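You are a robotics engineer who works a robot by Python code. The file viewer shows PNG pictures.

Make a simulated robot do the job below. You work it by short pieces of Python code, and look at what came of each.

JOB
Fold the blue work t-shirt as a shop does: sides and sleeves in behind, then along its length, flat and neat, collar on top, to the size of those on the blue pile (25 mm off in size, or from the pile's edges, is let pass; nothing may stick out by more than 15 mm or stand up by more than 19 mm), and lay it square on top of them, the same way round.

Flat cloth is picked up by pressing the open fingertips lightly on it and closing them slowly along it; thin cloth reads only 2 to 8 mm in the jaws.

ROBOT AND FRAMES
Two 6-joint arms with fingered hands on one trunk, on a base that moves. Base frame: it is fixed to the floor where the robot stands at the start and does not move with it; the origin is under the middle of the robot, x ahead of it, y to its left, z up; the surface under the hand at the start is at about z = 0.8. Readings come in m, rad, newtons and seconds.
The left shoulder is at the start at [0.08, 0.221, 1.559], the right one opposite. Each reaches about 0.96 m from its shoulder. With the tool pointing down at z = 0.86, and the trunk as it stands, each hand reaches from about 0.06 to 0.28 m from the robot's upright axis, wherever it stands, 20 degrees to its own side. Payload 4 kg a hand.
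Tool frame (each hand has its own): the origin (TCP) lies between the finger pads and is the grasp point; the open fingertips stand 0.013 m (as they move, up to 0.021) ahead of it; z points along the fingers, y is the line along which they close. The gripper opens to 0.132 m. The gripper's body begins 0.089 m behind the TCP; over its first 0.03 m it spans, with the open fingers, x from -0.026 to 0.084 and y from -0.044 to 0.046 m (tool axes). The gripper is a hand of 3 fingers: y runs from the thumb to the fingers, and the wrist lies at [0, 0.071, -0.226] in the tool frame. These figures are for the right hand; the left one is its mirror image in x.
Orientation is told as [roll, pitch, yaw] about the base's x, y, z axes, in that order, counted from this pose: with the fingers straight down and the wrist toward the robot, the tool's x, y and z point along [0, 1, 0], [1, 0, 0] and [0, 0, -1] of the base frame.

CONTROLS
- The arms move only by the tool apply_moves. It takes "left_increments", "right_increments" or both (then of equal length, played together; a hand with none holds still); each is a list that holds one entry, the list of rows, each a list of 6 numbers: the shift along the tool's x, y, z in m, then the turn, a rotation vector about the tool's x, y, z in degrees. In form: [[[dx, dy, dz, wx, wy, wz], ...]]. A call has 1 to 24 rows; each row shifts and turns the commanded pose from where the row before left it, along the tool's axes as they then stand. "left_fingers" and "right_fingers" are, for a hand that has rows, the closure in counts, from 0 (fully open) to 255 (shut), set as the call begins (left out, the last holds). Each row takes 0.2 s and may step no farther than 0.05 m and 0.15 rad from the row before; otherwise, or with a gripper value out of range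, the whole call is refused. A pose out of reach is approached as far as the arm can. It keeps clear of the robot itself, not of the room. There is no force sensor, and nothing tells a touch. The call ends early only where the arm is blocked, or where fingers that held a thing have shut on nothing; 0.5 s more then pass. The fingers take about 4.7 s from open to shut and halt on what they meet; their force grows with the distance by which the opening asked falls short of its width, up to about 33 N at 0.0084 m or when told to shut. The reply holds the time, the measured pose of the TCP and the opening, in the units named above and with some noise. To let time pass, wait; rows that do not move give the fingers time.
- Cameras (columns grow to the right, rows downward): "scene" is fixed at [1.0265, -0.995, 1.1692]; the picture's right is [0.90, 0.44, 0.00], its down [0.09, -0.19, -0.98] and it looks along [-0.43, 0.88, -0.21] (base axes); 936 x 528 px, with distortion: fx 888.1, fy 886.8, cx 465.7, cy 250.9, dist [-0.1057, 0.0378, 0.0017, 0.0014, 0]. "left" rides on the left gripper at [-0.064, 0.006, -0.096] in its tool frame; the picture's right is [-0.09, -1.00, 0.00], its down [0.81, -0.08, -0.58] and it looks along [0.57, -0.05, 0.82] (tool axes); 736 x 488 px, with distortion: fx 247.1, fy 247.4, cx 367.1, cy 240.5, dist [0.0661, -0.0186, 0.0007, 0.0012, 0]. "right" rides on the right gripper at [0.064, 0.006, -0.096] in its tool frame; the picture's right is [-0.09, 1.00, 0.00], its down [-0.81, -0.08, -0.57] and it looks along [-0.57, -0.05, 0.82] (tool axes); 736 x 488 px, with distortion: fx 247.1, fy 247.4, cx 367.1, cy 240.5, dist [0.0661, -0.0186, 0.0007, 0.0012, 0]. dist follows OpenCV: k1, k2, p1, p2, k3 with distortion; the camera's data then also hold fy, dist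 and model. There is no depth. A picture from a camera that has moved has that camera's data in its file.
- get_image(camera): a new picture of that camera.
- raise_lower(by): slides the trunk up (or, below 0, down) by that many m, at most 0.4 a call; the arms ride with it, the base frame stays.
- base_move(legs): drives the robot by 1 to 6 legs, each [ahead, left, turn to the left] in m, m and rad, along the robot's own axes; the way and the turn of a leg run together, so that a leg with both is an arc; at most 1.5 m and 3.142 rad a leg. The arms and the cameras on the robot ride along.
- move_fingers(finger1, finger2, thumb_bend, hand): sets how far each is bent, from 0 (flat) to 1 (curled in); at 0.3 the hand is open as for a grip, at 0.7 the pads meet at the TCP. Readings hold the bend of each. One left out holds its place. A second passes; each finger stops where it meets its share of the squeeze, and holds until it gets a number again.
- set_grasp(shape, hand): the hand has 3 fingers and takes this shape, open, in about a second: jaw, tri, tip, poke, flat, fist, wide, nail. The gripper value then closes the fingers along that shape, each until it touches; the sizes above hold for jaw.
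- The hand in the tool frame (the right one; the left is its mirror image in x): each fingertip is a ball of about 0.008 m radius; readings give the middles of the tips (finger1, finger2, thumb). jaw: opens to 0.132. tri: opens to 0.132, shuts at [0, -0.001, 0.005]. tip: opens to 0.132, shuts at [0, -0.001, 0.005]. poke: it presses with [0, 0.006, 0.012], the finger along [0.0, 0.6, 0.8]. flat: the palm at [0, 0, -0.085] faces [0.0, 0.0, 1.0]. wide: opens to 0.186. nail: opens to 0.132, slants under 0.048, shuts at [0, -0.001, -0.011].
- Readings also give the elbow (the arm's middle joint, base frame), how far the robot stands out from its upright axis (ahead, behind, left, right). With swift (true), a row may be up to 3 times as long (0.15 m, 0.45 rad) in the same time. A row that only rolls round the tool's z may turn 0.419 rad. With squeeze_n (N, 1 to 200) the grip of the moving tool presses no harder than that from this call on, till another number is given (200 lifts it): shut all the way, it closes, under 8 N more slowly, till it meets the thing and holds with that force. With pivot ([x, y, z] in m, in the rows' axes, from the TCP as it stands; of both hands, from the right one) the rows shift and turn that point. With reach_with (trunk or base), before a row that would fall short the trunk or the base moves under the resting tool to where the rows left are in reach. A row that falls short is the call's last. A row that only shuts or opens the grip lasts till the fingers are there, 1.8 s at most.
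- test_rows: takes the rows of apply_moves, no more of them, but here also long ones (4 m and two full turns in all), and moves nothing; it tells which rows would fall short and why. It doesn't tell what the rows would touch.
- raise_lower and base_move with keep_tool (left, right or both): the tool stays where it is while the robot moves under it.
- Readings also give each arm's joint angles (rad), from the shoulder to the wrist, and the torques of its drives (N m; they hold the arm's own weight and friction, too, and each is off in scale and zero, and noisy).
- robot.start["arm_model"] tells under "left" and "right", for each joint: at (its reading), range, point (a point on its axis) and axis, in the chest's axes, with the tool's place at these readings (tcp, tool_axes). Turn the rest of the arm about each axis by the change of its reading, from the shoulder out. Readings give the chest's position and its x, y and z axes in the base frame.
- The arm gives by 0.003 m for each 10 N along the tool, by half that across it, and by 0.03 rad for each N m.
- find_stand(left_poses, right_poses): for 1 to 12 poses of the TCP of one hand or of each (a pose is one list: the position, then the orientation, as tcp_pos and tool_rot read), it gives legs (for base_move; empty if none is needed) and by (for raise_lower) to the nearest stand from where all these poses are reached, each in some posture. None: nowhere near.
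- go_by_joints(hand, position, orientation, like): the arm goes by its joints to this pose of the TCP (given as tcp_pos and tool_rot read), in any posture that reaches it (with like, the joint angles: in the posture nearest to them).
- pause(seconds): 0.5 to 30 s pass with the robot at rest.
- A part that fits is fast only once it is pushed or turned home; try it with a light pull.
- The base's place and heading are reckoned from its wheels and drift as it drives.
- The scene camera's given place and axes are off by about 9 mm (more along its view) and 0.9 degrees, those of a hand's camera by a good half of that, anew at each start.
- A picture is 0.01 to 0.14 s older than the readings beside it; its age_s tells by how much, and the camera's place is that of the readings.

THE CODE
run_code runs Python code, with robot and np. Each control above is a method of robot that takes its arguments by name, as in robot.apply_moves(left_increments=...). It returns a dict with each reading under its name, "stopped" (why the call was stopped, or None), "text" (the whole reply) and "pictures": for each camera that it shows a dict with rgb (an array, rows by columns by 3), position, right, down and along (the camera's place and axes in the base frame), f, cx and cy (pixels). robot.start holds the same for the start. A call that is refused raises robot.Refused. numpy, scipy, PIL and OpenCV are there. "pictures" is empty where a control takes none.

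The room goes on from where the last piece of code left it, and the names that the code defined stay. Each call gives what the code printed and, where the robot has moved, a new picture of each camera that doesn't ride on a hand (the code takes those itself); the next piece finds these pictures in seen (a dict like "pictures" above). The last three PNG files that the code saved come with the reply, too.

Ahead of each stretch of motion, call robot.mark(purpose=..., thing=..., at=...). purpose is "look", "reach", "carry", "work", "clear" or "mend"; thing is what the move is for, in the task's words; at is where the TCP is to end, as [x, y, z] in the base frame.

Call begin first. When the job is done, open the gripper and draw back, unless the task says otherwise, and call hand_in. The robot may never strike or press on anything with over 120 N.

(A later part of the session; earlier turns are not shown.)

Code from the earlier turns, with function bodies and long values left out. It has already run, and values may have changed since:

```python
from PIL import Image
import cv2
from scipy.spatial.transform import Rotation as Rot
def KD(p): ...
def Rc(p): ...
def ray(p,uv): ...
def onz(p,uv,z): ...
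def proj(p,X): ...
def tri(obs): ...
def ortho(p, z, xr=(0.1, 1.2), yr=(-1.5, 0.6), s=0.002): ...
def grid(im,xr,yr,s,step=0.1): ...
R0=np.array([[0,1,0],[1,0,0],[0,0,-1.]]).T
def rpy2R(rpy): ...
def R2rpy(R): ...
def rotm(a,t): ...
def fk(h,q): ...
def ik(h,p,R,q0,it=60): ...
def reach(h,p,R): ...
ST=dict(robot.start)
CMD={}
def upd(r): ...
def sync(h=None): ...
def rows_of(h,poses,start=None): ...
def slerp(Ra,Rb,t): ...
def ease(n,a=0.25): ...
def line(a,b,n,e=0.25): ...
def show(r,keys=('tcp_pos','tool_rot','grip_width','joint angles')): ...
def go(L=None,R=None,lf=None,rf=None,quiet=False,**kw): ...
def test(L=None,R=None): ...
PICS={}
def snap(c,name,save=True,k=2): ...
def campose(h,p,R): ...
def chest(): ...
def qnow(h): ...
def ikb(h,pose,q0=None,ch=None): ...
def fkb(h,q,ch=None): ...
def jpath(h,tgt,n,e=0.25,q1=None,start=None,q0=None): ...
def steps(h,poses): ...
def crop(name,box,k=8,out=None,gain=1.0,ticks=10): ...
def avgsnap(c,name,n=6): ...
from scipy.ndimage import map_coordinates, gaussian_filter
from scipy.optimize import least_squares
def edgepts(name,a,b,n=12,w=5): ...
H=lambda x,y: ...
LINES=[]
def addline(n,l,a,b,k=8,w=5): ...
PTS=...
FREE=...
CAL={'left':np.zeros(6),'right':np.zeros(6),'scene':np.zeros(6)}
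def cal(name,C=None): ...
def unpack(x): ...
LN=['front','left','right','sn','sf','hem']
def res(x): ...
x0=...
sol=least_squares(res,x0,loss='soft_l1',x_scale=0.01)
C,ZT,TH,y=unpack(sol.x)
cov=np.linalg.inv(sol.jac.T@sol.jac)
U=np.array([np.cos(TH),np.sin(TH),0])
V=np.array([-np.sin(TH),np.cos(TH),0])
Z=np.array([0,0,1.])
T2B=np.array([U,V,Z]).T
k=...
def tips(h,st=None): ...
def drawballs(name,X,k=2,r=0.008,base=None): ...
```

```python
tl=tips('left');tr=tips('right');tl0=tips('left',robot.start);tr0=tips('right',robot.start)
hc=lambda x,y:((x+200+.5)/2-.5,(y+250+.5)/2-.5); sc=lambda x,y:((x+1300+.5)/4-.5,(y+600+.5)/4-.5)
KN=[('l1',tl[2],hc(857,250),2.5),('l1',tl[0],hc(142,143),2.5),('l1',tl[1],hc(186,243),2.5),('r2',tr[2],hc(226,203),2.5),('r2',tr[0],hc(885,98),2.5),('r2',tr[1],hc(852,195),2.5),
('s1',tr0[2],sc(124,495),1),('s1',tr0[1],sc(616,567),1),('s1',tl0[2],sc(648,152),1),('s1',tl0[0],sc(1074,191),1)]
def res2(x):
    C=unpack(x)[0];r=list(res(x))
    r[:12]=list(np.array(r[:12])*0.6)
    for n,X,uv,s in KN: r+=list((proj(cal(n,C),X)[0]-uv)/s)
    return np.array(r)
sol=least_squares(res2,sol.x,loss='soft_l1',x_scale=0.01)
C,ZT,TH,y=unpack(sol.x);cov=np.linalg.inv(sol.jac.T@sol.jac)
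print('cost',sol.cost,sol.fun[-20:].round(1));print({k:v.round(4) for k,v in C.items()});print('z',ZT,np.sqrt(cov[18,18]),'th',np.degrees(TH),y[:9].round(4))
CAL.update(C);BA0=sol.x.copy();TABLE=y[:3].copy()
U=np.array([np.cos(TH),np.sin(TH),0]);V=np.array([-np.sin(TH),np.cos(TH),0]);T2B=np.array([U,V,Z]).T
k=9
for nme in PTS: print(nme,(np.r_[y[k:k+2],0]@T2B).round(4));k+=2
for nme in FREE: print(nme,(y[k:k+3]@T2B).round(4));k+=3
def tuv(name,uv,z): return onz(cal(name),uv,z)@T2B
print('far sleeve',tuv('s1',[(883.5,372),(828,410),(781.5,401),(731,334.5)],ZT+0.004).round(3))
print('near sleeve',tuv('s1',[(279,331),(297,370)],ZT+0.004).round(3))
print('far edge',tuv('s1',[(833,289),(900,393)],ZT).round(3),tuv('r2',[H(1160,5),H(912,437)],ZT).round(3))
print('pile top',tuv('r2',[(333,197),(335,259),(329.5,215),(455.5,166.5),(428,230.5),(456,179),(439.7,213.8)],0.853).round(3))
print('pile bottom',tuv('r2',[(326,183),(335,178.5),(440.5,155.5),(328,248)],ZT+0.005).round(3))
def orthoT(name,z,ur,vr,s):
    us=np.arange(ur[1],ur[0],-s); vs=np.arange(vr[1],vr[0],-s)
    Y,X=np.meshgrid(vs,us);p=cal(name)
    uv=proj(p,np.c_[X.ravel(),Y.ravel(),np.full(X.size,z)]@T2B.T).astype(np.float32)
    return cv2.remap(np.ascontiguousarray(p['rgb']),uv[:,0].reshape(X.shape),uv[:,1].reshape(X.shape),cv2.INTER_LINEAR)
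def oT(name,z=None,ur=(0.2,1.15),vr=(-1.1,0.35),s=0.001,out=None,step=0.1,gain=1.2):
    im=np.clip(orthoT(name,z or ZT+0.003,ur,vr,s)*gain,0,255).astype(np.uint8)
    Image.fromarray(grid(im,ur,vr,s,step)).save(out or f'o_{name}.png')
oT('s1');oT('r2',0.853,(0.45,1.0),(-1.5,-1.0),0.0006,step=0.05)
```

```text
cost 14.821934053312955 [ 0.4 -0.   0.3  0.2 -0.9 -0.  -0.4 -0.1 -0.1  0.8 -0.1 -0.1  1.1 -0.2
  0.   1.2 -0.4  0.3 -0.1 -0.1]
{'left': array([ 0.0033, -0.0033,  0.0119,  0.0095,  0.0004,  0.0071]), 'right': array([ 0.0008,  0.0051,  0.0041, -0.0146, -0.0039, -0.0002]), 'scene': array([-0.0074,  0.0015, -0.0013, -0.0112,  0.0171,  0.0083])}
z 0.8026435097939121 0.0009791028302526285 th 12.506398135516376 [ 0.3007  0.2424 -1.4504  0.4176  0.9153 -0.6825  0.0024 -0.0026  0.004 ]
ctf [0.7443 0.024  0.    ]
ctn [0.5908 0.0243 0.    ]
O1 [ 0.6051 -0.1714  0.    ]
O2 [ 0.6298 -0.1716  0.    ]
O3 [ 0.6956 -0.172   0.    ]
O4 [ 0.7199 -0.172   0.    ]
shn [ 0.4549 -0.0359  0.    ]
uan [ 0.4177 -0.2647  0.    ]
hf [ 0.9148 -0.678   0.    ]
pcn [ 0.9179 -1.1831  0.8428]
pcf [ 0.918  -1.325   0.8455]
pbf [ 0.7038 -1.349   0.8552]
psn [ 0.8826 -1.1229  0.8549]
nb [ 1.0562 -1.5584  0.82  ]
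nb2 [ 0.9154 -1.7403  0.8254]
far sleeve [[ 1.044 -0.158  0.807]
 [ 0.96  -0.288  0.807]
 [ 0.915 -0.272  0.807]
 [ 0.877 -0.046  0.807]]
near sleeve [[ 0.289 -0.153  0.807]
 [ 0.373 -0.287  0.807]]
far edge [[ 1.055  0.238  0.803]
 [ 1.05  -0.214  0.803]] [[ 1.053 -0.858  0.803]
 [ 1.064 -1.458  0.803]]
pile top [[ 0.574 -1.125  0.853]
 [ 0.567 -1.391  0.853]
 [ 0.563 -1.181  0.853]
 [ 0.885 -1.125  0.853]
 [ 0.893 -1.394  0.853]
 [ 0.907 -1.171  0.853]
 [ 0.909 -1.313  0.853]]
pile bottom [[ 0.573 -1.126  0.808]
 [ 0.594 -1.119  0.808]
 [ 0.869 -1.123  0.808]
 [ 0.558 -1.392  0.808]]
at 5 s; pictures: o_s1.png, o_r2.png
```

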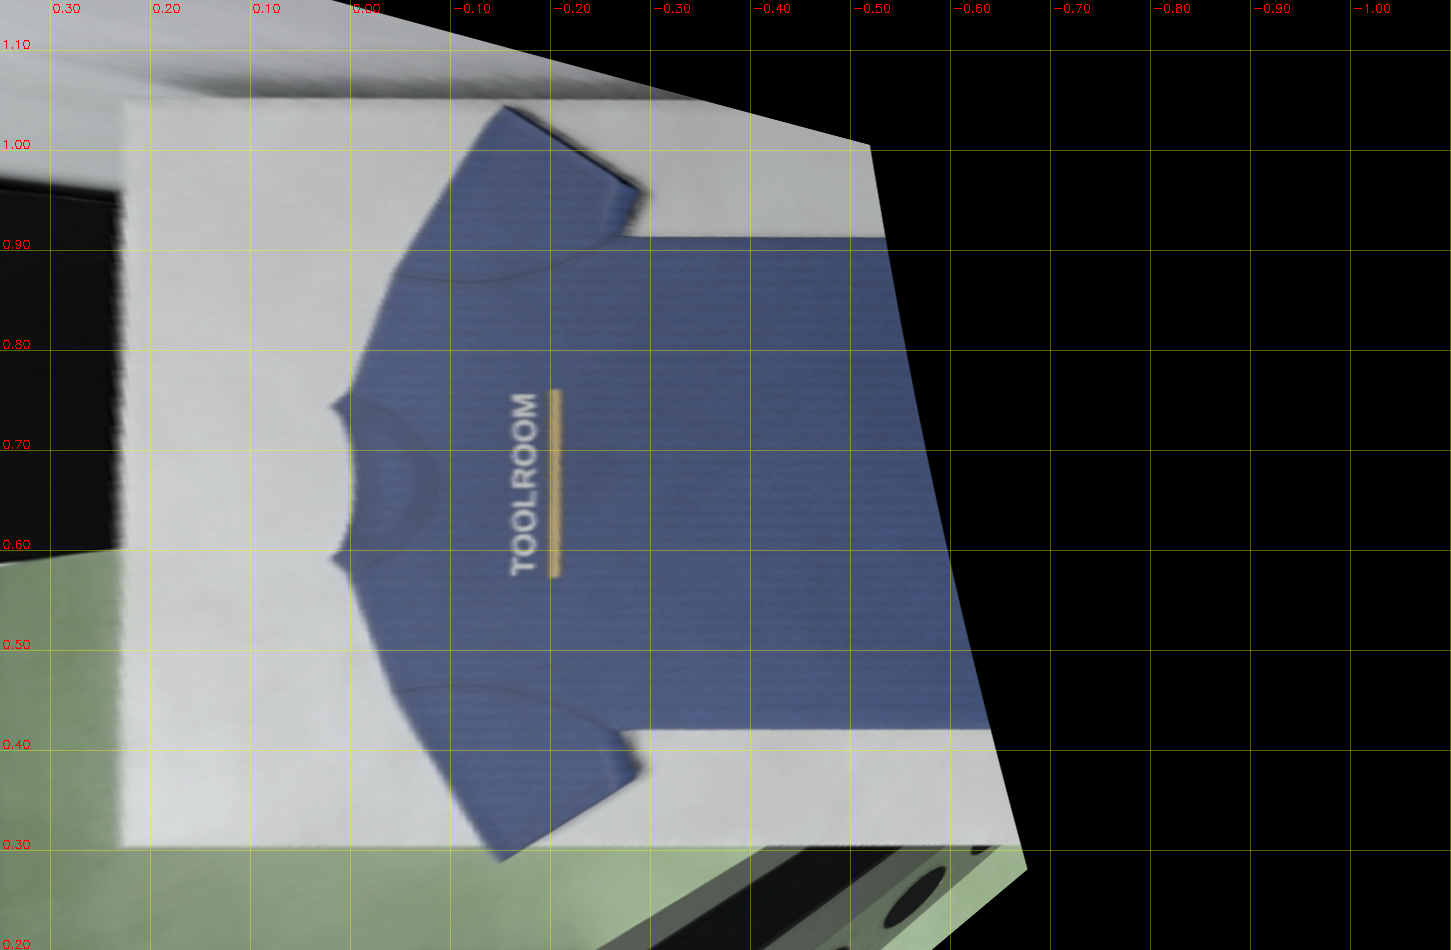

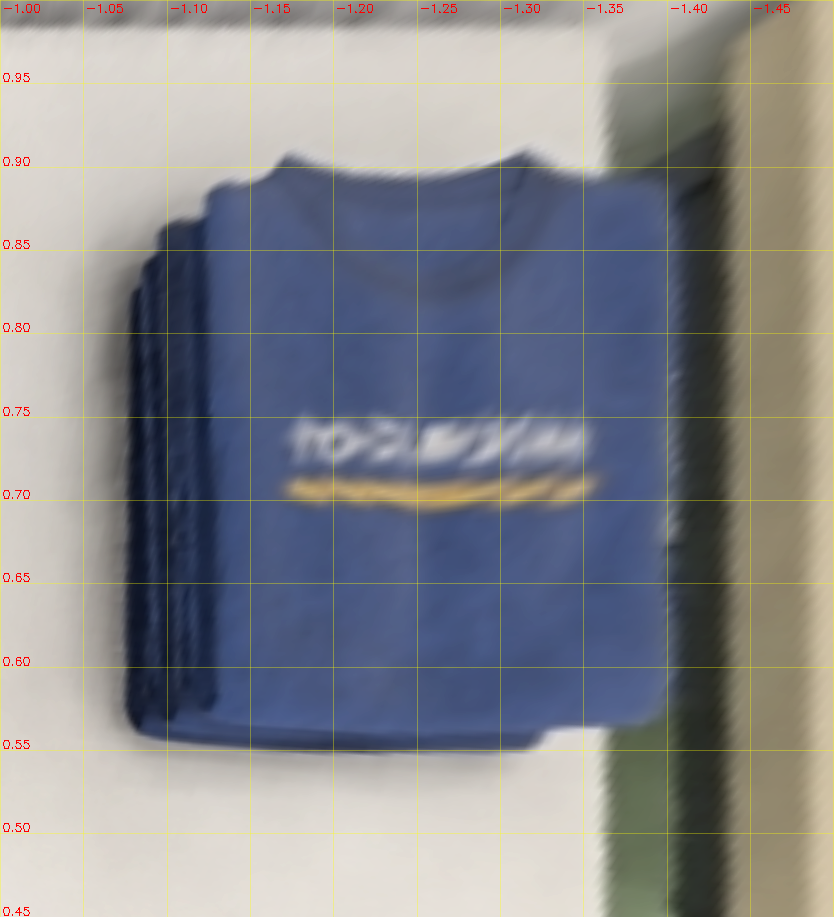

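```python
def RT(yaw,tilt=0,lean=0):
    # in table frame: yaw about z, then lean about u, then tilt so the fingers point toward +u
    return Rot.from_euler('y',-tilt,degrees=True).as_matrix()@Rot.from_euler('x',lean,degrees=True).as_matrix()@Rot.from_euler('z',yaw,degrees=True).as_matrix()@R0
def chT(u,v,hd,z):  # chest pose in table frame
    C=Rot.from_euler('z',hd,degrees=True).as_matrix()
    return np.array([u,v,z])+C@[0.008,-0.002,0],C
def allik(h,pose,ch):
    out=[]
    for q5 in(-2.2,-0.8,0,0.8,2.2):
        for q6 in(-1,1):
            for q7 in(-2.5,0,2.5):
                q,e=ikb(h,pose,[0,0.7,0.8,q5,q6,q7],ch)
                if e<5e-4 and not any(np.abs(q-o).max()<0.05 for o in out): out.append(q)
    return out
for zc in(1.15,1.22,1.3,1.36):
    ch=chT(-0.01,-0.35,0,zc)
    for yaw in(165,180,195):
        s=allik('right',(np.array([0.804,-0.656,0.815]),RT(yaw)),ch)
        print(zc,yaw,[q.round(2).tolist() for q in s])
```

```text
1.15 165 [[0.1, 0.96, 0.92, -0.11, -1.2, -2.98]]
1.15 180 []
1.15 195 [[0.15, 0.98, 0.89, -2.86, 1.23, -0.42], [0.15, 0.98, 0.89, 0.28, -1.23, 2.72]]
1.22 165 [[0.1, 0.92, 0.8, -0.12, -1.03, -2.95]]
1.22 180 [[0.13, 0.92, 0.8, 0.09, -1.03, 3.0]]
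1.22 195 [[0.15, 0.95, 0.75, -2.84, 1.07, -0.47], [0.15, 0.95, 0.75, 0.3, -1.07, 2.67]]
1.3 165 [[0.1, 0.98, 0.46, -0.15, -0.75, -2.9]]
1.3 180 [[0.13, 0.97, 0.46, 0.12, -0.75, 2.96]]
1.3 195 [[0.15, 1.04, 0.32, -2.75, 0.75, -0.61], [0.15, 1.04, 0.32, 0.39, -0.75, 2.53], [0.15, 1.15, 0.1, -2.7, 0.65, -0.69]]
1.36 165 []
1.36 180 []
1.36 195 []
at 5 s; pictures: none, as the robot has not moved
```

```python
print('scene cam in r2/r1:',proj(cal('r2'),[P0scene['position']]),proj(cal('r1'),[P0scene['position']]))
def track(h,poses,q,ch,pr=True):
    out=[]
    for p in poses:
        q,e=ikb(h,p,q,ch);out.append(q)
        if pr:
            P=fk(h,q)[2];print('  ',p[0].round(3),q.round(2),'err %.4f'%e,'elbow',P[2].round(2))
    return out
for zc in(1.26,):
  for yaw,q0 in((187,[0.15,0.95,0.75,0.3,-1.07,2.67]),(170,[0.1,0.92,0.8,-0.12,-1.03,-2.95])):
    print(zc,yaw)
    ch=chT(-0.01,-0.35,0,zc)
    W=[(0.804,0.815,0),(0.82,0.95,10),(0.85,1.1,28),(0.88,1.25,42),(0.92,1.35,52),(0.82,1.30,48),(0.7,1.18,42),(0.6,1.07,38),(0.5,0.97,35),(0.42,0.89,32),(0.35,0.82,30)]
    qs=track('right',[(np.array([u,-0.656,z]),RT(yaw,t)) for u,z,t in W],q0,ch)
    print(' backed')
    track('right',[(np.array([u,-0.656,z]),RT(yaw,t)) for u,z,t in W[6:]],qs[6],chT(-0.2,-0.35,0,zc))
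```

```text
scene cam in r2/r1: [[490.82701048 310.38594123]] [[573.3909443  514.65375719]]
1.26 187
   [ 0.804 -0.656  0.815] [ 0.14  0.94  0.66  0.21 -0.93  2.81] err 0.0002 elbow [ 0.4  -0.27 -0.19]
   [ 0.82  -0.656  0.95 ] [ 0.14  0.9   1.08  0.21 -1.13  2.86] err 0.0001 elbow [ 0.39 -0.27 -0.2 ]
   [ 0.85  -0.656  1.1  ] [ 0.15  0.96  1.3   0.24 -1.1   2.88] err 0.0000 elbow [ 0.4  -0.27 -0.18]
   [ 0.88  -0.656  1.25 ] [ 0.15  1.14  1.27  0.27 -1.01  2.88] err 0.0000 elbow [ 0.43 -0.27 -0.12]
   [ 0.92  -0.656  1.35 ] [ 0.15  1.33  1.06  0.31 -0.82  2.84] err 0.0000 elbow [ 0.44 -0.27 -0.05]
   [ 0.82  -0.656  1.3  ] [ 0.17  1.07  1.58  0.28 -1.14  2.92] err 0.0000 elbow [ 0.42 -0.28 -0.15]
   [ 0.7   -0.656  1.18 ] [ 0.21  0.7   2.05  0.3  -1.34  2.95] err 0.0000 elbow [ 0.34 -0.28 -0.26]
   [ 0.6   -0.656  1.07 ] [ 0.27  0.32  2.34  0.35 -1.34  2.9 ] err 0.0000 elbow [ 0.22 -0.26 -0.34]
   [ 0.5   -0.656  0.97 ] [ 0.37 -0.1   2.51  0.47 -1.18  2.75] err 0.0000 elbow [ 0.08 -0.22 -0.38]
   [ 0.42  -0.656  0.89 ] [ 0.5  -0.43  2.53  0.66 -1.02  2.48] err 0.0000 elbow [-0.03 -0.16 -0.36]
   [ 0.35  -0.656  0.82 ] [ 0.73 -0.67  2.46  0.96 -0.98  2.06] err 0.0000 elbow [-0.08 -0.08 -0.32]
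 backed
   [ 0.7   -0.656  1.18 ] [ 0.15  1.03  1.27  0.29 -0.9   2.84] err 0.0000 elbow [ 0.41 -0.27 -0.16]
   [ 0.6   -0.656  1.07 ] [ 0.17  0.67  1.68  0.29 -1.02  2.85] err 0.0000 elbow [ 0.33 -0.27 -0.27]
   [ 0.5   -0.656  0.97 ] [ 0.21  0.33  1.96  0.33 -1.02  2.81] err 0.0000 elbow [ 0.23 -0.25 -0.34]
   [ 0.42  -0.656  0.89 ] [ 0.25  0.06  2.08  0.39 -0.95  2.73] err 0.0000 elbow [ 0.14 -0.24 -0.37]
   [ 0.35  -0.656  0.82 ] [ 0.31 -0.16  2.12  0.5  -0.84  2.58] err 0.0000 elbow [ 0.05 -0.21 -0.38]
1.26 170
   [ 0.804 -0.656  0.815] [ 0.11  0.93  0.68 -0.05 -0.91 -3.  ] err 0.0172 elbow [ 0.4  -0.25 -0.19]
   [ 0.82  -0.656  0.95 ] [ 0.11  0.89  1.09 -0.03 -1.12 -3.  ] err 0.0202 elbow [ 0.39 -0.26 -0.2 ]
   [ 0.85  -0.656  1.1  ] [ 0.12  0.95  1.31 -0.   -1.09 -3.  ] err 0.0150 elbow [ 0.4  -0.26 -0.18]
   [ 0.88  -0.656  1.25 ] [ 0.12  1.13  1.29  0.01 -1.   -3.  ] err 0.0080 elbow [ 0.43 -0.26 -0.12]
   [ 0.92  -0.656  1.35 ] [ 0.11  1.32  1.08  0.   -0.8  -3.  ] err 0.0012 elbow [ 0.44 -0.26 -0.05]
   [ 0.82  -0.656  1.3  ] [ 0.13  1.07  1.59  0.02 -1.13 -3.  ] err 0.0066 elbow [ 0.42 -0.27 -0.15]
   [ 0.7   -0.656  1.18 ] [ 0.17  0.69  2.07  0.05 -1.34 -3.  ] err 0.0133 elbow [ 0.34 -0.26 -0.26]
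   [ 0.6   -0.656  1.07 ] [ 0.21  0.32  2.35  0.1  -1.32 -3.  ] err 0.0235 elbow [ 0.23 -0.25 -0.34]
   [ 0.5   -0.656  0.97 ] [ 0.29 -0.11  2.53  0.18 -1.13 -3.  ] err 0.0508 elbow [ 0.07 -0.22 -0.38]
   [ 0.42  -0.656  0.89 ] [ 0.41 -0.45  2.56  0.35 -0.91 -3.  ] err 0.1115 elbow [-0.04 -0.17 -0.35]
   [ 0.35  -0.656  0.82 ] [ 0.66 -0.65  2.52  0.7  -0.84 -3.  ] err 0.2419 elbow [-0.08 -0.1  -0.32]
 backed
   [ 0.7   -0.656  1.18 ] [ 0.12  1.02  1.28  0.   -0.88 -3.  ] err 0.0077 elbow [ 0.41 -0.26 -0.16]
   [ 0.6   -0.656  1.07 ] [ 0.14  0.66  1.7   0.02 -1.01 -3.  ] err 0.0149 elbow [ 0.33 -0.26 -0.27]
   [ 0.5   -0.656  0.97 ] [ 0.16  0.32  1.97  0.06 -0.99 -3.  ] err 0.0250 elbow [ 0.23 -0.25 -0.34]
   [ 0.42  -0.656  0.89 ] [ 0.2   0.06  2.09  0.1  -0.91 -3.  ] err 0.0396 elbow [ 0.13 -0.23 -0.37]
   [ 0.35  -0.656  0.82 ] [ 0.24 -0.17  2.14  0.16 -0.76 -3.  ] err 0.0647 elbow [ 0.05 -0.21 -0.38]
at 5 s; pictures: none, as the robot has not moved
```

```python
# told base frame -> true table frame, per base epoch: X_T = Rz(a) X + [tx,ty,0]
EP=[np.array([0,0,-TH])]
for p in PICS.values(): p['ep']=0
def GT(ep=-1):
    g=EP[ep] if isinstance(ep,int) else ep
    return Rot.from_euler('z',g[2]).as_matrix(),np.array([g[0],g[1],0])
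def toT(pose,ep=-1):
    R,t=GT(ep);return R@pose[0]+t,R@pose[1]
def fromT(pose,ep=-1):
    R,t=GT(ep);return R.T@(np.array(pose[0],float)-t),R.T@pose[1]
def nowT(h): return toT((np.array(ST[h+'_tcp_pos']),rpy2R(ST[h+'_tool_rot'])))
def cmdT(h): return toT(CMD[h])
def tipsT(h):
    p,R=nowT(h);return p+np.array(ST[h+'_fingertips'])@R.T
def baseT():
    x,y,a=ST['robot x, y, heading'];R,t=GT();p=R@[x,y,0]+t;return np.array([p[0],p[1],a+EP[-1][2]])
_snap=snap
def snap(c,name,save=True,k=2):
    p=_snap(c,name,save,k);p['ep']=0 if c=='scene' else len(EP)-1
    p['tipsl']=np.array(ST['left_fingertips']);p['tipsr']=np.array(ST['right_fingertips']);return p
def camT(name,C=None,g=None):
    d=cal(name,C);R,t=GT(PICS[name]['ep'] if g is None else g)
    d.update(position=R@d['position']+t,right=R@d['right'],down=R@d['down'],along=R@d['along']);return d
def tuv(name,uv,z=None): return onz(camT(name),uv,ZT+0.002 if z is None else z)
def orthoT(name,z,ur,vr,s):
    us=np.arange(ur[1],ur[0],-s); vs=np.arange(vr[1],vr[0],-s)
    Y,X=np.meshgrid(vs,us);p=camT(name)
    uv=proj(p,np.c_[X.ravel(),Y.ravel(),np.full(X.size,z)]).astype(np.float32)
    return cv2.remap(np.ascontiguousarray(p['rgb']),uv[:,0].reshape(X.shape),uv[:,1].reshape(X.shape),cv2.INTER_LINEAR)
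def leg_to(u,v,hd):
    b=baseT();th=np.radians(hd)-b[2];c,s=np.cos(b[2]),np.sin(b[2])
    d=np.array([[c,s],[-s,c]])@(np.array([u,v])-b[:2])
    if abs(th)>1e-4: d=np.linalg.solve(np.array([[np.sin(th),-(1-np.cos(th))],[1-np.cos(th),np.sin(th)]])/th,d)
    return [float(d[0]),float(d[1]),float(th)]
def drive(legs,**kw):
    r=upd(robot.base_move(legs=legs,**kw));EP.append(EP[-1].copy());sync();show(r);print('baseT',baseT().round(4))
    if r['stopped']: print(r['text'])
    return r
def mark(purpose,thing,pT): robot.mark(purpose=purpose,thing=thing,at=[float(x) for x in fromT((pT,np.eye(3)))[0]])
print(baseT(),leg_to(-0.015,-0.35,0))
mark('reach','blue work t-shirt',[0.804,-0.656,0.82])
r=drive([leg_to(-0.015,-0.35,0)]);print(r['text'])
```

```text
[-0.00151909  0.00146369 -0.21827783] [0.024931017971423906, -0.3515384060968382, 0.21827782503004073]
t 7.5 stopped None base [0.067, -0.347, 0.23] chest [0.0736, -0.3553, 1.5586]
  left [[0.6676, -0.1517, 0.9976], [0.003, 0.002, 0.234], 0.1319, [-0.258, 0.946, 0.0, 0.3, 0.176, -1.922, 0.26]]
  right [[0.8856, -0.8656, 1.1501], [-0.415, -0.349, 0.614], 0.1319, [0.602, 0.962, 0.0, 0.716, -0.497, -1.604, -0.805]]
baseT [-0.0097 -0.3533  0.0117]
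time_s: 7.5
left_tcp_pos: [0.6676, -0.1517, 0.9976]
left_tool_rot: [0.003, 0.002, 0.234]
left_grip_width: 0.1319
left_shape: jaw
left_bend: [0.3, 0.3, 0.3]
left_fingertips: [[-0.0122, 0.0736, 0.005], [0.012, 0.0744, 0.0057], [-0.0001, -0.0754, 0.0042]]
left_joint angles: [-0.258, 0.946, 0.0, 0.3, 0.176, -1.922, 0.26]
left_joint torques: [2.32, 18.3, -0.57, 5.1, 0.29, -0.81, 0.12]
left_elbow: [0.419, -0.123, 1.37]
right_tcp_pos: [0.8856, -0.8656, 1.1501]
right_tool_rot: [-0.415, -0.349, 0.614]
right_grip_width: 0.1319
right_shape: jaw
right_bend: [0.3, 0.3, 0.3]
right_fingertips: [[0.0116, 0.0733, 0.005], [-0.0115, 0.0736, 0.0058], [0.0012, -0.0746, 0.0045]]
right_joint angles: [0.602, 0.962, 0.0, 0.716, -0.497, -1.604, -0.805]
right_joint torques: [-1.25, 36.07, -0.25, 10.72, -0.61, 0.05, -0.02]
right_elbow: [0.502, -0.664, 1.375]
trunk travel left (down, up): [-0.811, 0.029]
robot x, y, heading: [0.067, -0.347, 0.23]
stands out: [0.76, 0.29, 0.3, 0.73]
chest position: [0.0736, -0.3553, 1.5586]
chest axes: [[0.9727, 0.2318, -0.0037], [-0.2318, 0.9727, 0.0053], [0.0049, -0.0043, 1.0]]
at 8 s; pictures: scene
```

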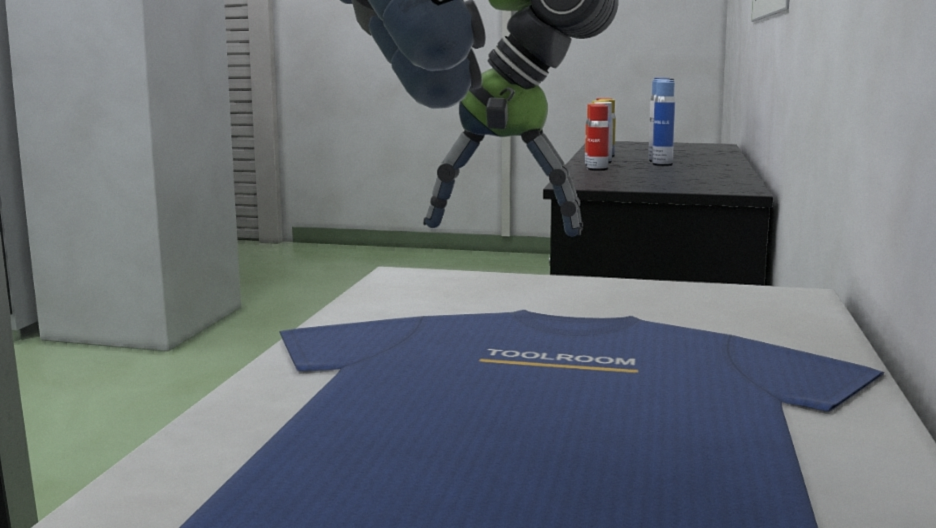

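```python
def avgsnap(c,name,n=3,save=False):
    ps=[robot.get_image(camera=c)['pictures'][c] for i in range(n)]
    p=snap(c,name,save=False)
    p['rgb']=np.mean([q['rgb'] for q in ps]+[p['rgb']],axis=0).round().astype(np.uint8)
    if save:
        im=Image.fromarray(p['rgb']);k=2 if c!='scene' else 1.6;im.resize((int(im.width*k),int(im.height*k)),Image.LANCZOS).save(name+'.png')
    return p
avgsnap('right','r3',3,True);avgsnap('left','l3',3,True)
oT('r3',0.853,(0.45,1.1),(-1.55,-1.0),0.0006,step=0.05)
```

```text
at 8 s; pictures: r3.png, l3.png, o_r3.png
```

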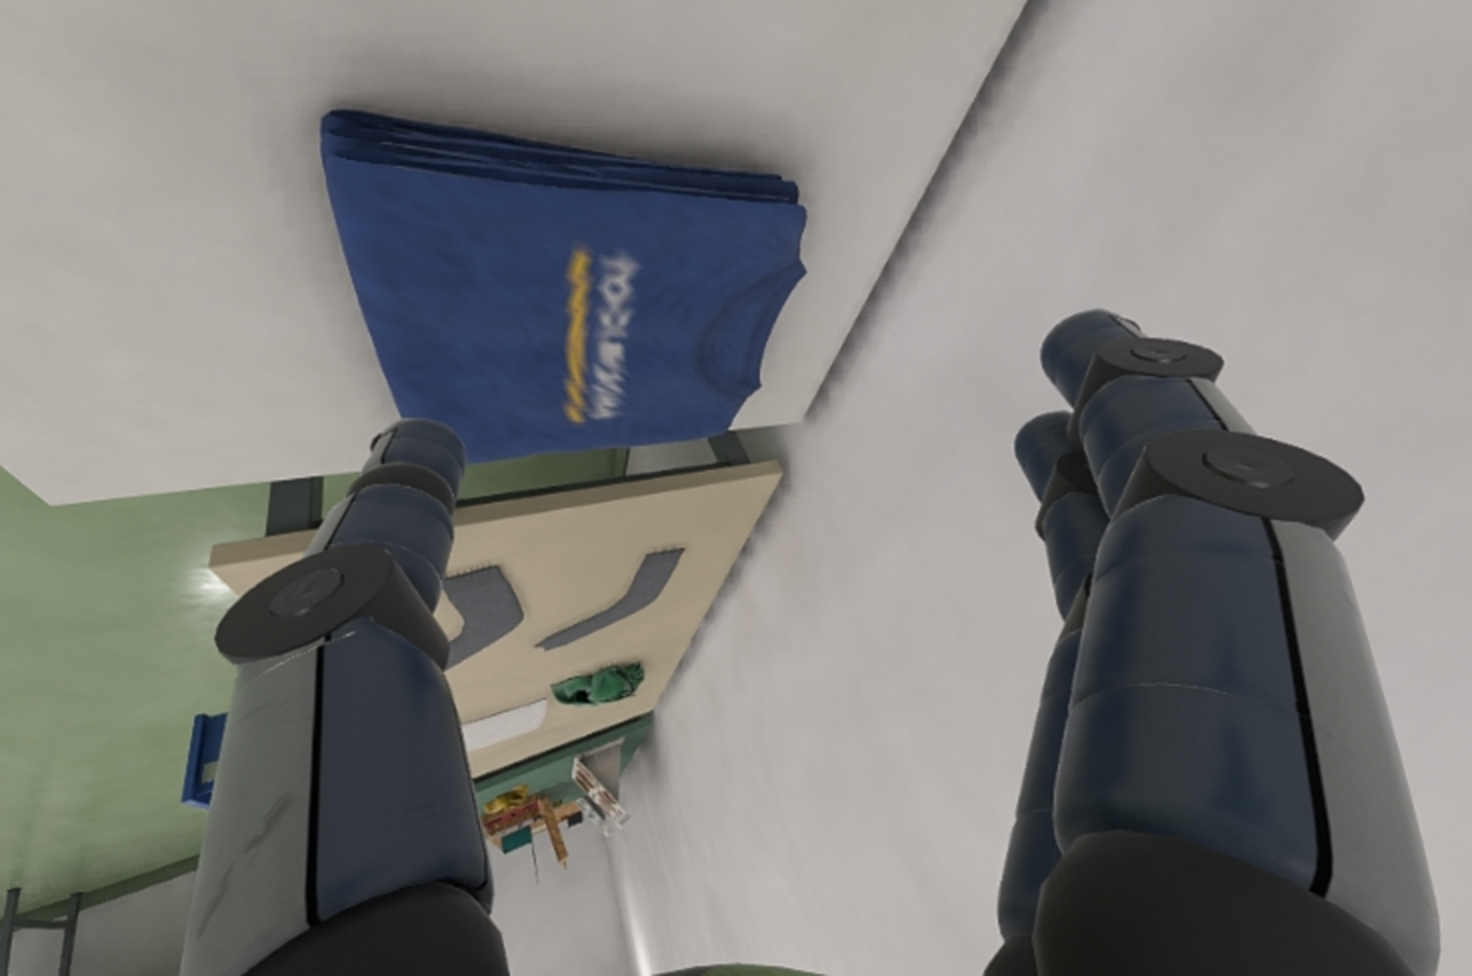

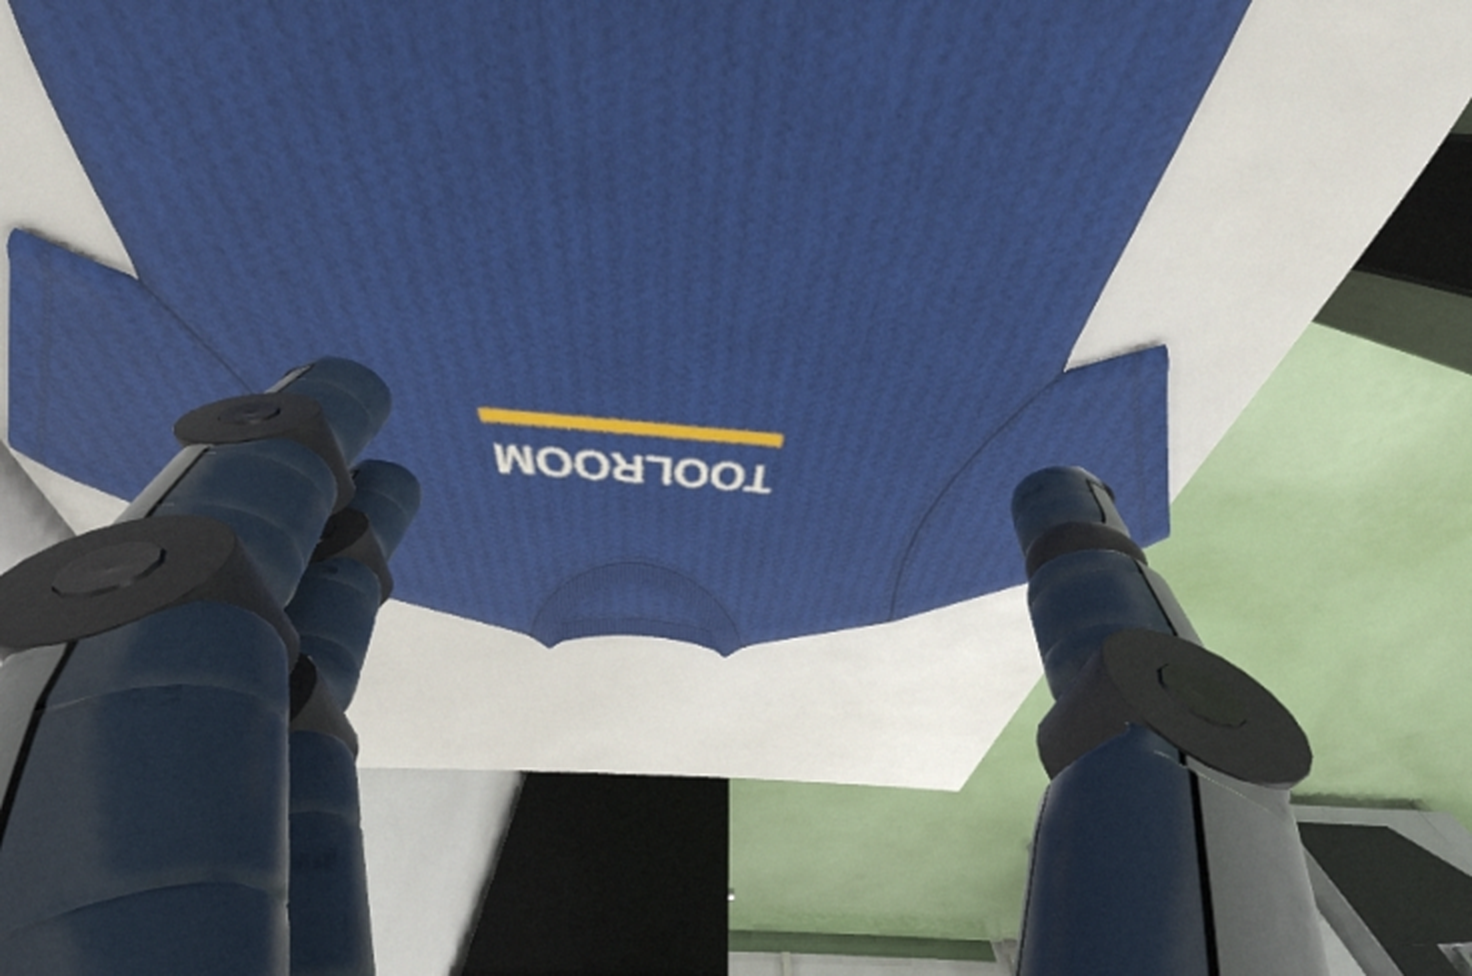

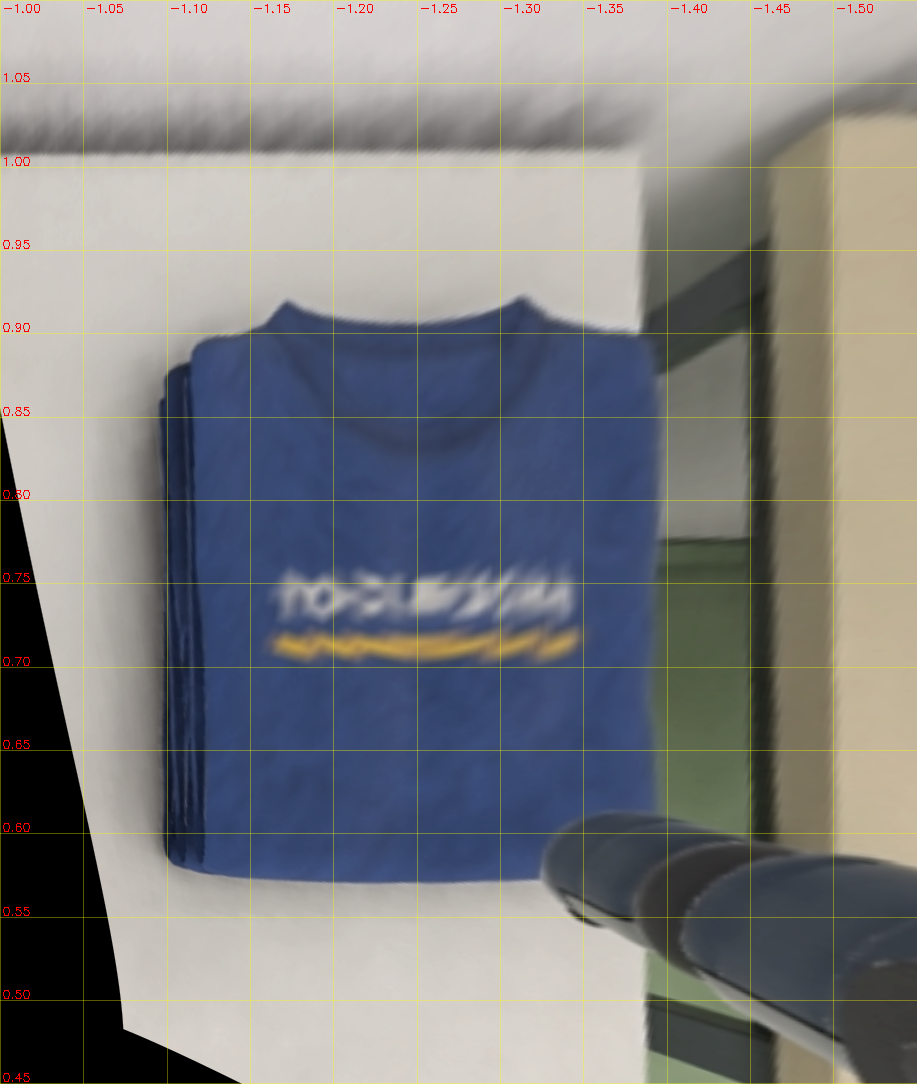

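```python
addline('l3','front',H(1465,105),H(1180,495));addline('l3','front',H(1030,695),H(968,781),3);addline('l3','left',H(370,767),H(945,790))
addline('l3','sn',H(1243,15),H(1075,355));addline('l3','sf',H(14,15),H(130,265))
addline('r3','right',H(65,503),H(370,472),6);addline('r3','right',H(740,428),H(795,423),2);addline('r3','front',H(8,472),H(40,496),2)
PTS['ctf'].append(('l3',H(550.5,647.5)));PTS['ctn'].append(('l3',H(724.5,657)));PTS['uan'].append(('l3',H(1066,372)));PTS['shn'].append(('l3',H(893,620)))
PTS['uaf']=[('l3',H(137,278)),('s1',(781.5,401))]
FREE['pcn'].append(('r3',H(806,271)));FREE['pcf'].append(('r3',H(761.5,386)));FREE['nb'].append(('r3',H(784,473)));FREE['nb2'].append(('r3',H(685,548)))
LN=['front','left','right','sn','sf','hem']
LV={'front':[TABLE[0],0],'left':[TABLE[1],0],'right':[TABLE[2],0],'sn':[0.4176,0],'sf':[0.9153,0],'hem':[-0.6825,0]}
PV={};KNT=KN
def lineres(cam,l,pts,val,z):
    a=(np.pi/2 if l in('left','right','hem') else 0)+val[1]
    nn=np.array([np.cos(a),np.sin(a),0]);X=onz(cam,pts,z)
    X2=X-np.outer(X@nn-val[0],nn)
    d=np.array([-nn[1],nn[0],0]);u0=proj(cam,X2);t=proj(cam,X2+0.005*d)-u0;t/=np.linalg.norm(t,axis=1,keepdims=True)+1e-12
    return (pts-u0)[:,0]*t[:,1]-(pts-u0)[:,1]*t[:,0]
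def BA():
    global ZT
    names=sorted({n for n,_,_ in LINES}|{n for o in list(PTS.values())+list(FREE.values()) for n,_ in o})
    eps=sorted({PICS[n]['ep'] for n in names}-{0})
    x0=list(np.r_[CAL['left'],CAL['right'],CAL['scene'],ZT])
    for e in eps:x0+=list(EP[e])
    for l in LN:x0+=LV[l]
    for k,o in PTS.items():x0+=list(tuv(o[0][0],[o[0][1]])[0,:2])
    for k,o in FREE.items():x0+=list(tri([(camT(n),uv) for n,uv in o])[0])
    def un(x):
        C={'left':x[0:6],'right':x[6:12],'scene':x[12:18]};z=x[18];i=19;G={0:EP[0]}
        for e in eps:G[e]=x[i:i+3];i+=3
        L={}
        for l in LN:L[l]=x[i:i+2];i+=2
        P={}
        for k in PTS:P[k]=np.r_[x[i:i+2],z+0.002];i+=2
        for k in FREE:P[k]=x[i:i+3];i+=3
        return C,z,G,L,P
    def f(x):
        C,z,G,L,P=un(x);r=[]
        for c,sp,sa in[('left',.005,.008),('right',.005,.008),('scene',.007,.01)]: r+=list(C[c][:3]/sp)+list(C[c][3:]/sa)
        cams={n:camT(n,C,np.array(G[PICS[n]['ep']])) for n in names}
        r+=[(L['front'][1]-L['left'][1])/1e-4,(L['front'][1]-L['right'][1])/1e-4]
        for n,l,pts in LINES: r+=list(lineres(cams[n],l,pts,L[l],z+(0.001 if LN.index(l)>2 else 0))/1.2)
        for k,o in list(PTS.items())+list(FREE.items()):
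            for n,uv in o:r+=list((proj(cams[n],P[k])[0]-uv)/0.7)
        for n,X,uv,s in KN: r+=list((proj(cal(n,C),X)[0]-uv)/s)
        return np.array(r)
    s=least_squares(f,np.array(x0),loss='soft_l1',x_scale=0.01)
    C,z,G,L,P=un(s.x);CAL.update(C);ZT=z
    for e in eps:EP[e]=G[e].copy()
    for l in LN:LV[l]=list(L[l])
    PV.update(P)
    print('cost',round(s.cost,1),len(s.fun),'max',np.abs(s.fun).max().round(1),'z',round(z,4));print({k:v.round(4) for k,v in C.items()});print({e:(G[e]-EP[0]).round(4) for e in eps});print({l:np.round(v,4) for l,v in L.items()});print({k:v.round(4) for k,v in P.items()})
BA()
print(baseT())
DZ=0.30
preR=(np.array([0.804,-0.656,0.92+DZ]),RT(187));preL=(np.array([0.804,-0.045,0.92+DZ]),RT(173))
qR=ikb('right',fromT(preR),[0.15,0.95,0.75,0.3,-1.07,2.67]);qL=ikb('left',fromT(preL),[0.15,0.95,0.75,-0.3,-1.07,2.67]);qL2=ikb('left',fromT(preL),[0.15,0.95,0.75,0.3,-1.07,-2.67])
print(qR,qL,qL2)
```

```text
cost 19.4 328 max 2.4 z 0.8025
{'left': array([ 0.0032, -0.0035,  0.0118,  0.0103,  0.0014,  0.0063]), 'right': array([ 0.0007,  0.0049,  0.0037, -0.0146, -0.0039, -0.0002]), 'scene': array([-0.0066,  0.0006, -0.0019, -0.012 ,  0.0162,  0.008 ])}
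{1: array([ 0.0007, -0.0009, -0.008 ])}
{'front': array([3.004e-01, 1.000e-04]), 'left': array([2.417e-01, 1.000e-04]), 'right': array([-1.4516e+00,  1.0000e-04]), 'sn': array([0.4178, 0.0017]), 'sf': array([ 0.9165, -0.0042]), 'hem': array([-0.6825,  0.0044])}
{'ctf': array([0.744 , 0.0236, 0.8045]), 'ctn': array([0.5907, 0.024 , 0.8045]), 'O1': array([ 0.605 , -0.1718,  0.8045]), 'O2': array([ 0.6298, -0.172 ,  0.8045]), 'O3': array([ 0.6956, -0.1724,  0.8045]), 'O4': array([ 0.7199, -0.1723,  0.8045]), 'shn': array([ 0.4546, -0.0368,  0.8045]), 'uan': array([ 0.4173, -0.2643,  0.8045]), 'hf': array([ 0.9152, -0.6778,  0.8045]), 'uaf': array([ 0.9163, -0.2647,  0.8045]), 'pcn': array([ 0.9191, -1.1848,  0.8418]), 'pcf': array([ 0.9205, -1.3294,  0.8439]), 'pbf': array([ 0.7037, -1.3484,  0.8553]), 'psn': array([ 0.8825, -1.1225,  0.855 ]), 'nb': array([ 1.0575, -1.5597,  0.8197]), 'nb2': array([ 0.9165, -1.7448,  0.8243])}
[-0.01182724 -0.35408502  0.00376402]
(array([ 0.1303452 ,  0.9796189 ,  0.89413677,  0.16440807, -1.19492943,
        2.88866488]), np.float64(9.177005337831177e-06)) (array([ 0.14746925,  1.0042682 ,  0.83587675,  0.19645435, -1.16854427,
        2.85216895]), np.float64(1.2271207677286589e-05)) (array([ 0.14810429,  1.03809144,  0.78364175,  0.19768796, -1.1502234 ,
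       -3.00197   ]), np.float64(0.1358373964840285))
at 8 s; pictures: none, as the robot has not moved
```

```python
paR=jpath('right',fromT(preR),28,0.12,q1=qR[0]);paL=jpath('left',fromT(preL),28,0.12,q1=qL[0])
print(steps('right',paR),steps('left',paL))
for a,b in list(zip(paL,paR))[::3]: print(toT(a)[0].round(3),toT(b)[0].round(3))
test(L=paL[:24],R=paR[:24]);
```

```text
(np.float64(0.0308), np.float64(0.143)) (np.float64(0.0219), np.float64(0.125))
[ 0.622 -0.294  0.999] [ 0.675 -1.043  1.153]
[ 0.661 -0.258  1.014] [ 0.716 -1.037  1.176]
[ 0.698 -0.213  1.038] [ 0.749 -1.026  1.204]
[ 0.722 -0.171  1.065] [ 0.766 -1.007  1.225]
[ 0.738 -0.134  1.092] [ 0.773 -0.978  1.235]
[ 0.749 -0.104  1.118] [ 0.775 -0.934  1.233]
[ 0.759 -0.081  1.144] [ 0.777 -0.876  1.225]
[ 0.772 -0.065  1.17 ] [ 0.784 -0.801  1.215]
[ 0.79  -0.052  1.199] [ 0.795 -0.713  1.214]
[ 0.804 -0.045  1.22 ] [ 0.804 -0.656  1.22 ]
every row is in reach
left fingertips at the last pose, as now bent (base frame): [[0.699, 0.15, 1.198], [0.695, 0.126, 1.196], [0.842, 0.112, 1.176]]
right fingertips at the last pose, as now bent (base frame): [[0.881, -0.594, 1.222], [0.868, -0.576, 1.216], [0.998, -0.503, 1.2]]
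at 8 s; pictures: scene
```

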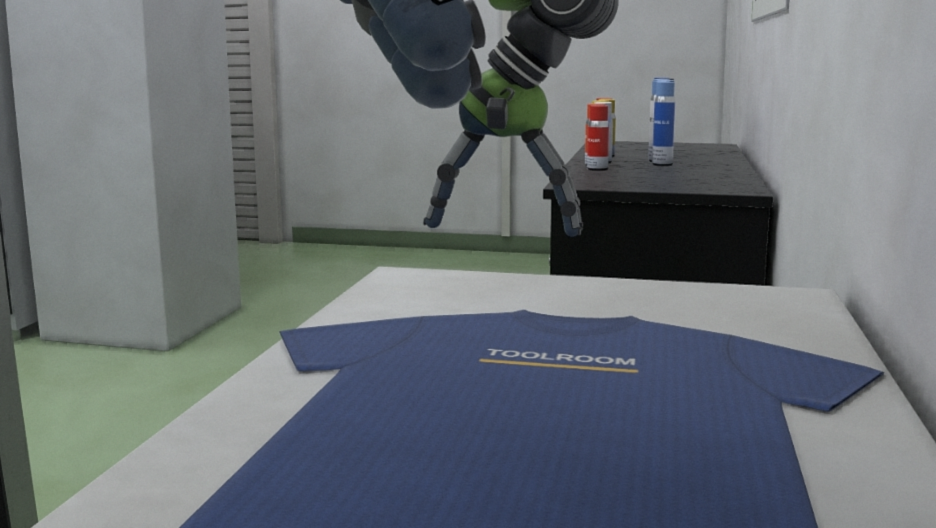

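```python
FT=[]
def logf():
    for h in['left','right']: FT.append((h,ST[h+'_grip_width'],ST[h+'_bend'],ST[h+'_fingertips']));print(FT[-1])
mark('reach','blue work t-shirt',[0.804,-0.656,0.82])
r=go(L=paL[:14],R=paR[:14],lf=75,rf=75);logf()
if not r['stopped']:
    r=go(L=paL[14:],R=paR[14:],lf=135,rf=135);logf()
    avgsnap('right','r4',2,True)
if not r['stopped']:
    r=upd(robot.raise_lower(by=-DZ));sync();show(r)
    print(nowT('left')[0],nowT('right')[0])
    avgsnap('right','r5',2,True);avgsnap('left','l5',2,True)
```

```text
t 11.1 stopped None base [0.0662, -0.3471, 0.233] chest [0.0725, -0.3482, 1.5589]
  left [[0.7467, 0.0501, 1.1022], [0.0, -0.51, 1.742], 0.0927, [-0.058, 0.934, 0.0, 0.66, 0.188, -1.59, 1.569]]
  right [[0.9688, -0.7624, 1.2368], [0.436, -0.993, -1.508], 0.093, [0.37, 0.958, 0.0, 0.829, -0.164, -1.41, 1.035]]
('left', 0.0927, [0.42, 0.42, 0.42], [[-0.0119, 0.0545, 0.0046], [0.0119, 0.0539, 0.0058], [-0.0001, -0.0553, 0.0039]])
('right', 0.093, [0.42, 0.42, 0.42], [[0.0117, 0.0532, 0.005], [-0.0122, 0.0536, 0.0049], [-0.0003, -0.0554, 0.0036]])
t 15.2 stopped None base [0.0662, -0.3471, 0.233] chest [0.0724, -0.3466, 1.5589]
  left [[0.7872, 0.1397, 1.2219], [0.004, 0.002, -3.04], 0.0615, [0.147, 0.962, 0.0, 0.939, 0.192, -1.223, 2.862]]
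  right [[0.9288, -0.455, 1.2206], [0.003, 0.0, -2.791], 0.0618, [0.136, 0.958, 0.0, 0.942, 0.169, -1.22, 2.885]]
('left', 0.0615, [0.51, 0.51, 0.51], [[-0.012, 0.038, 0.0046], [0.0122, 0.039, 0.0047], [0.0002, -0.0403, 0.004]])
('right', 0.0618, [0.51, 0.51, 0.51], [[0.0118, 0.0401, 0.0052], [-0.012, 0.0384, 0.0056], [-0.0002, -0.0398, 0.0039]])
t 19.6 stopped None base [0.0662, -0.3471, 0.233] chest [0.071, -0.3467, 1.2595]
  left [[0.7861, 0.14, 0.9226], [0.004, 0.002, -3.04], 0.0615, [0.147, 0.965, 0.0, 0.934, 0.194, -1.222, 2.861]]
  right [[0.9278, -0.4553, 0.9212], [0.003, 0.0, -2.791], 0.0618, [0.136, 0.96, 0.0, 0.939, 0.169, -1.218, 2.885]]
[ 0.79818784 -0.040797    0.9226    ] [ 0.80274464 -0.65271221  0.9212    ]
at 20 s; pictures: scene, r4.png, r5.png, l5.png
```

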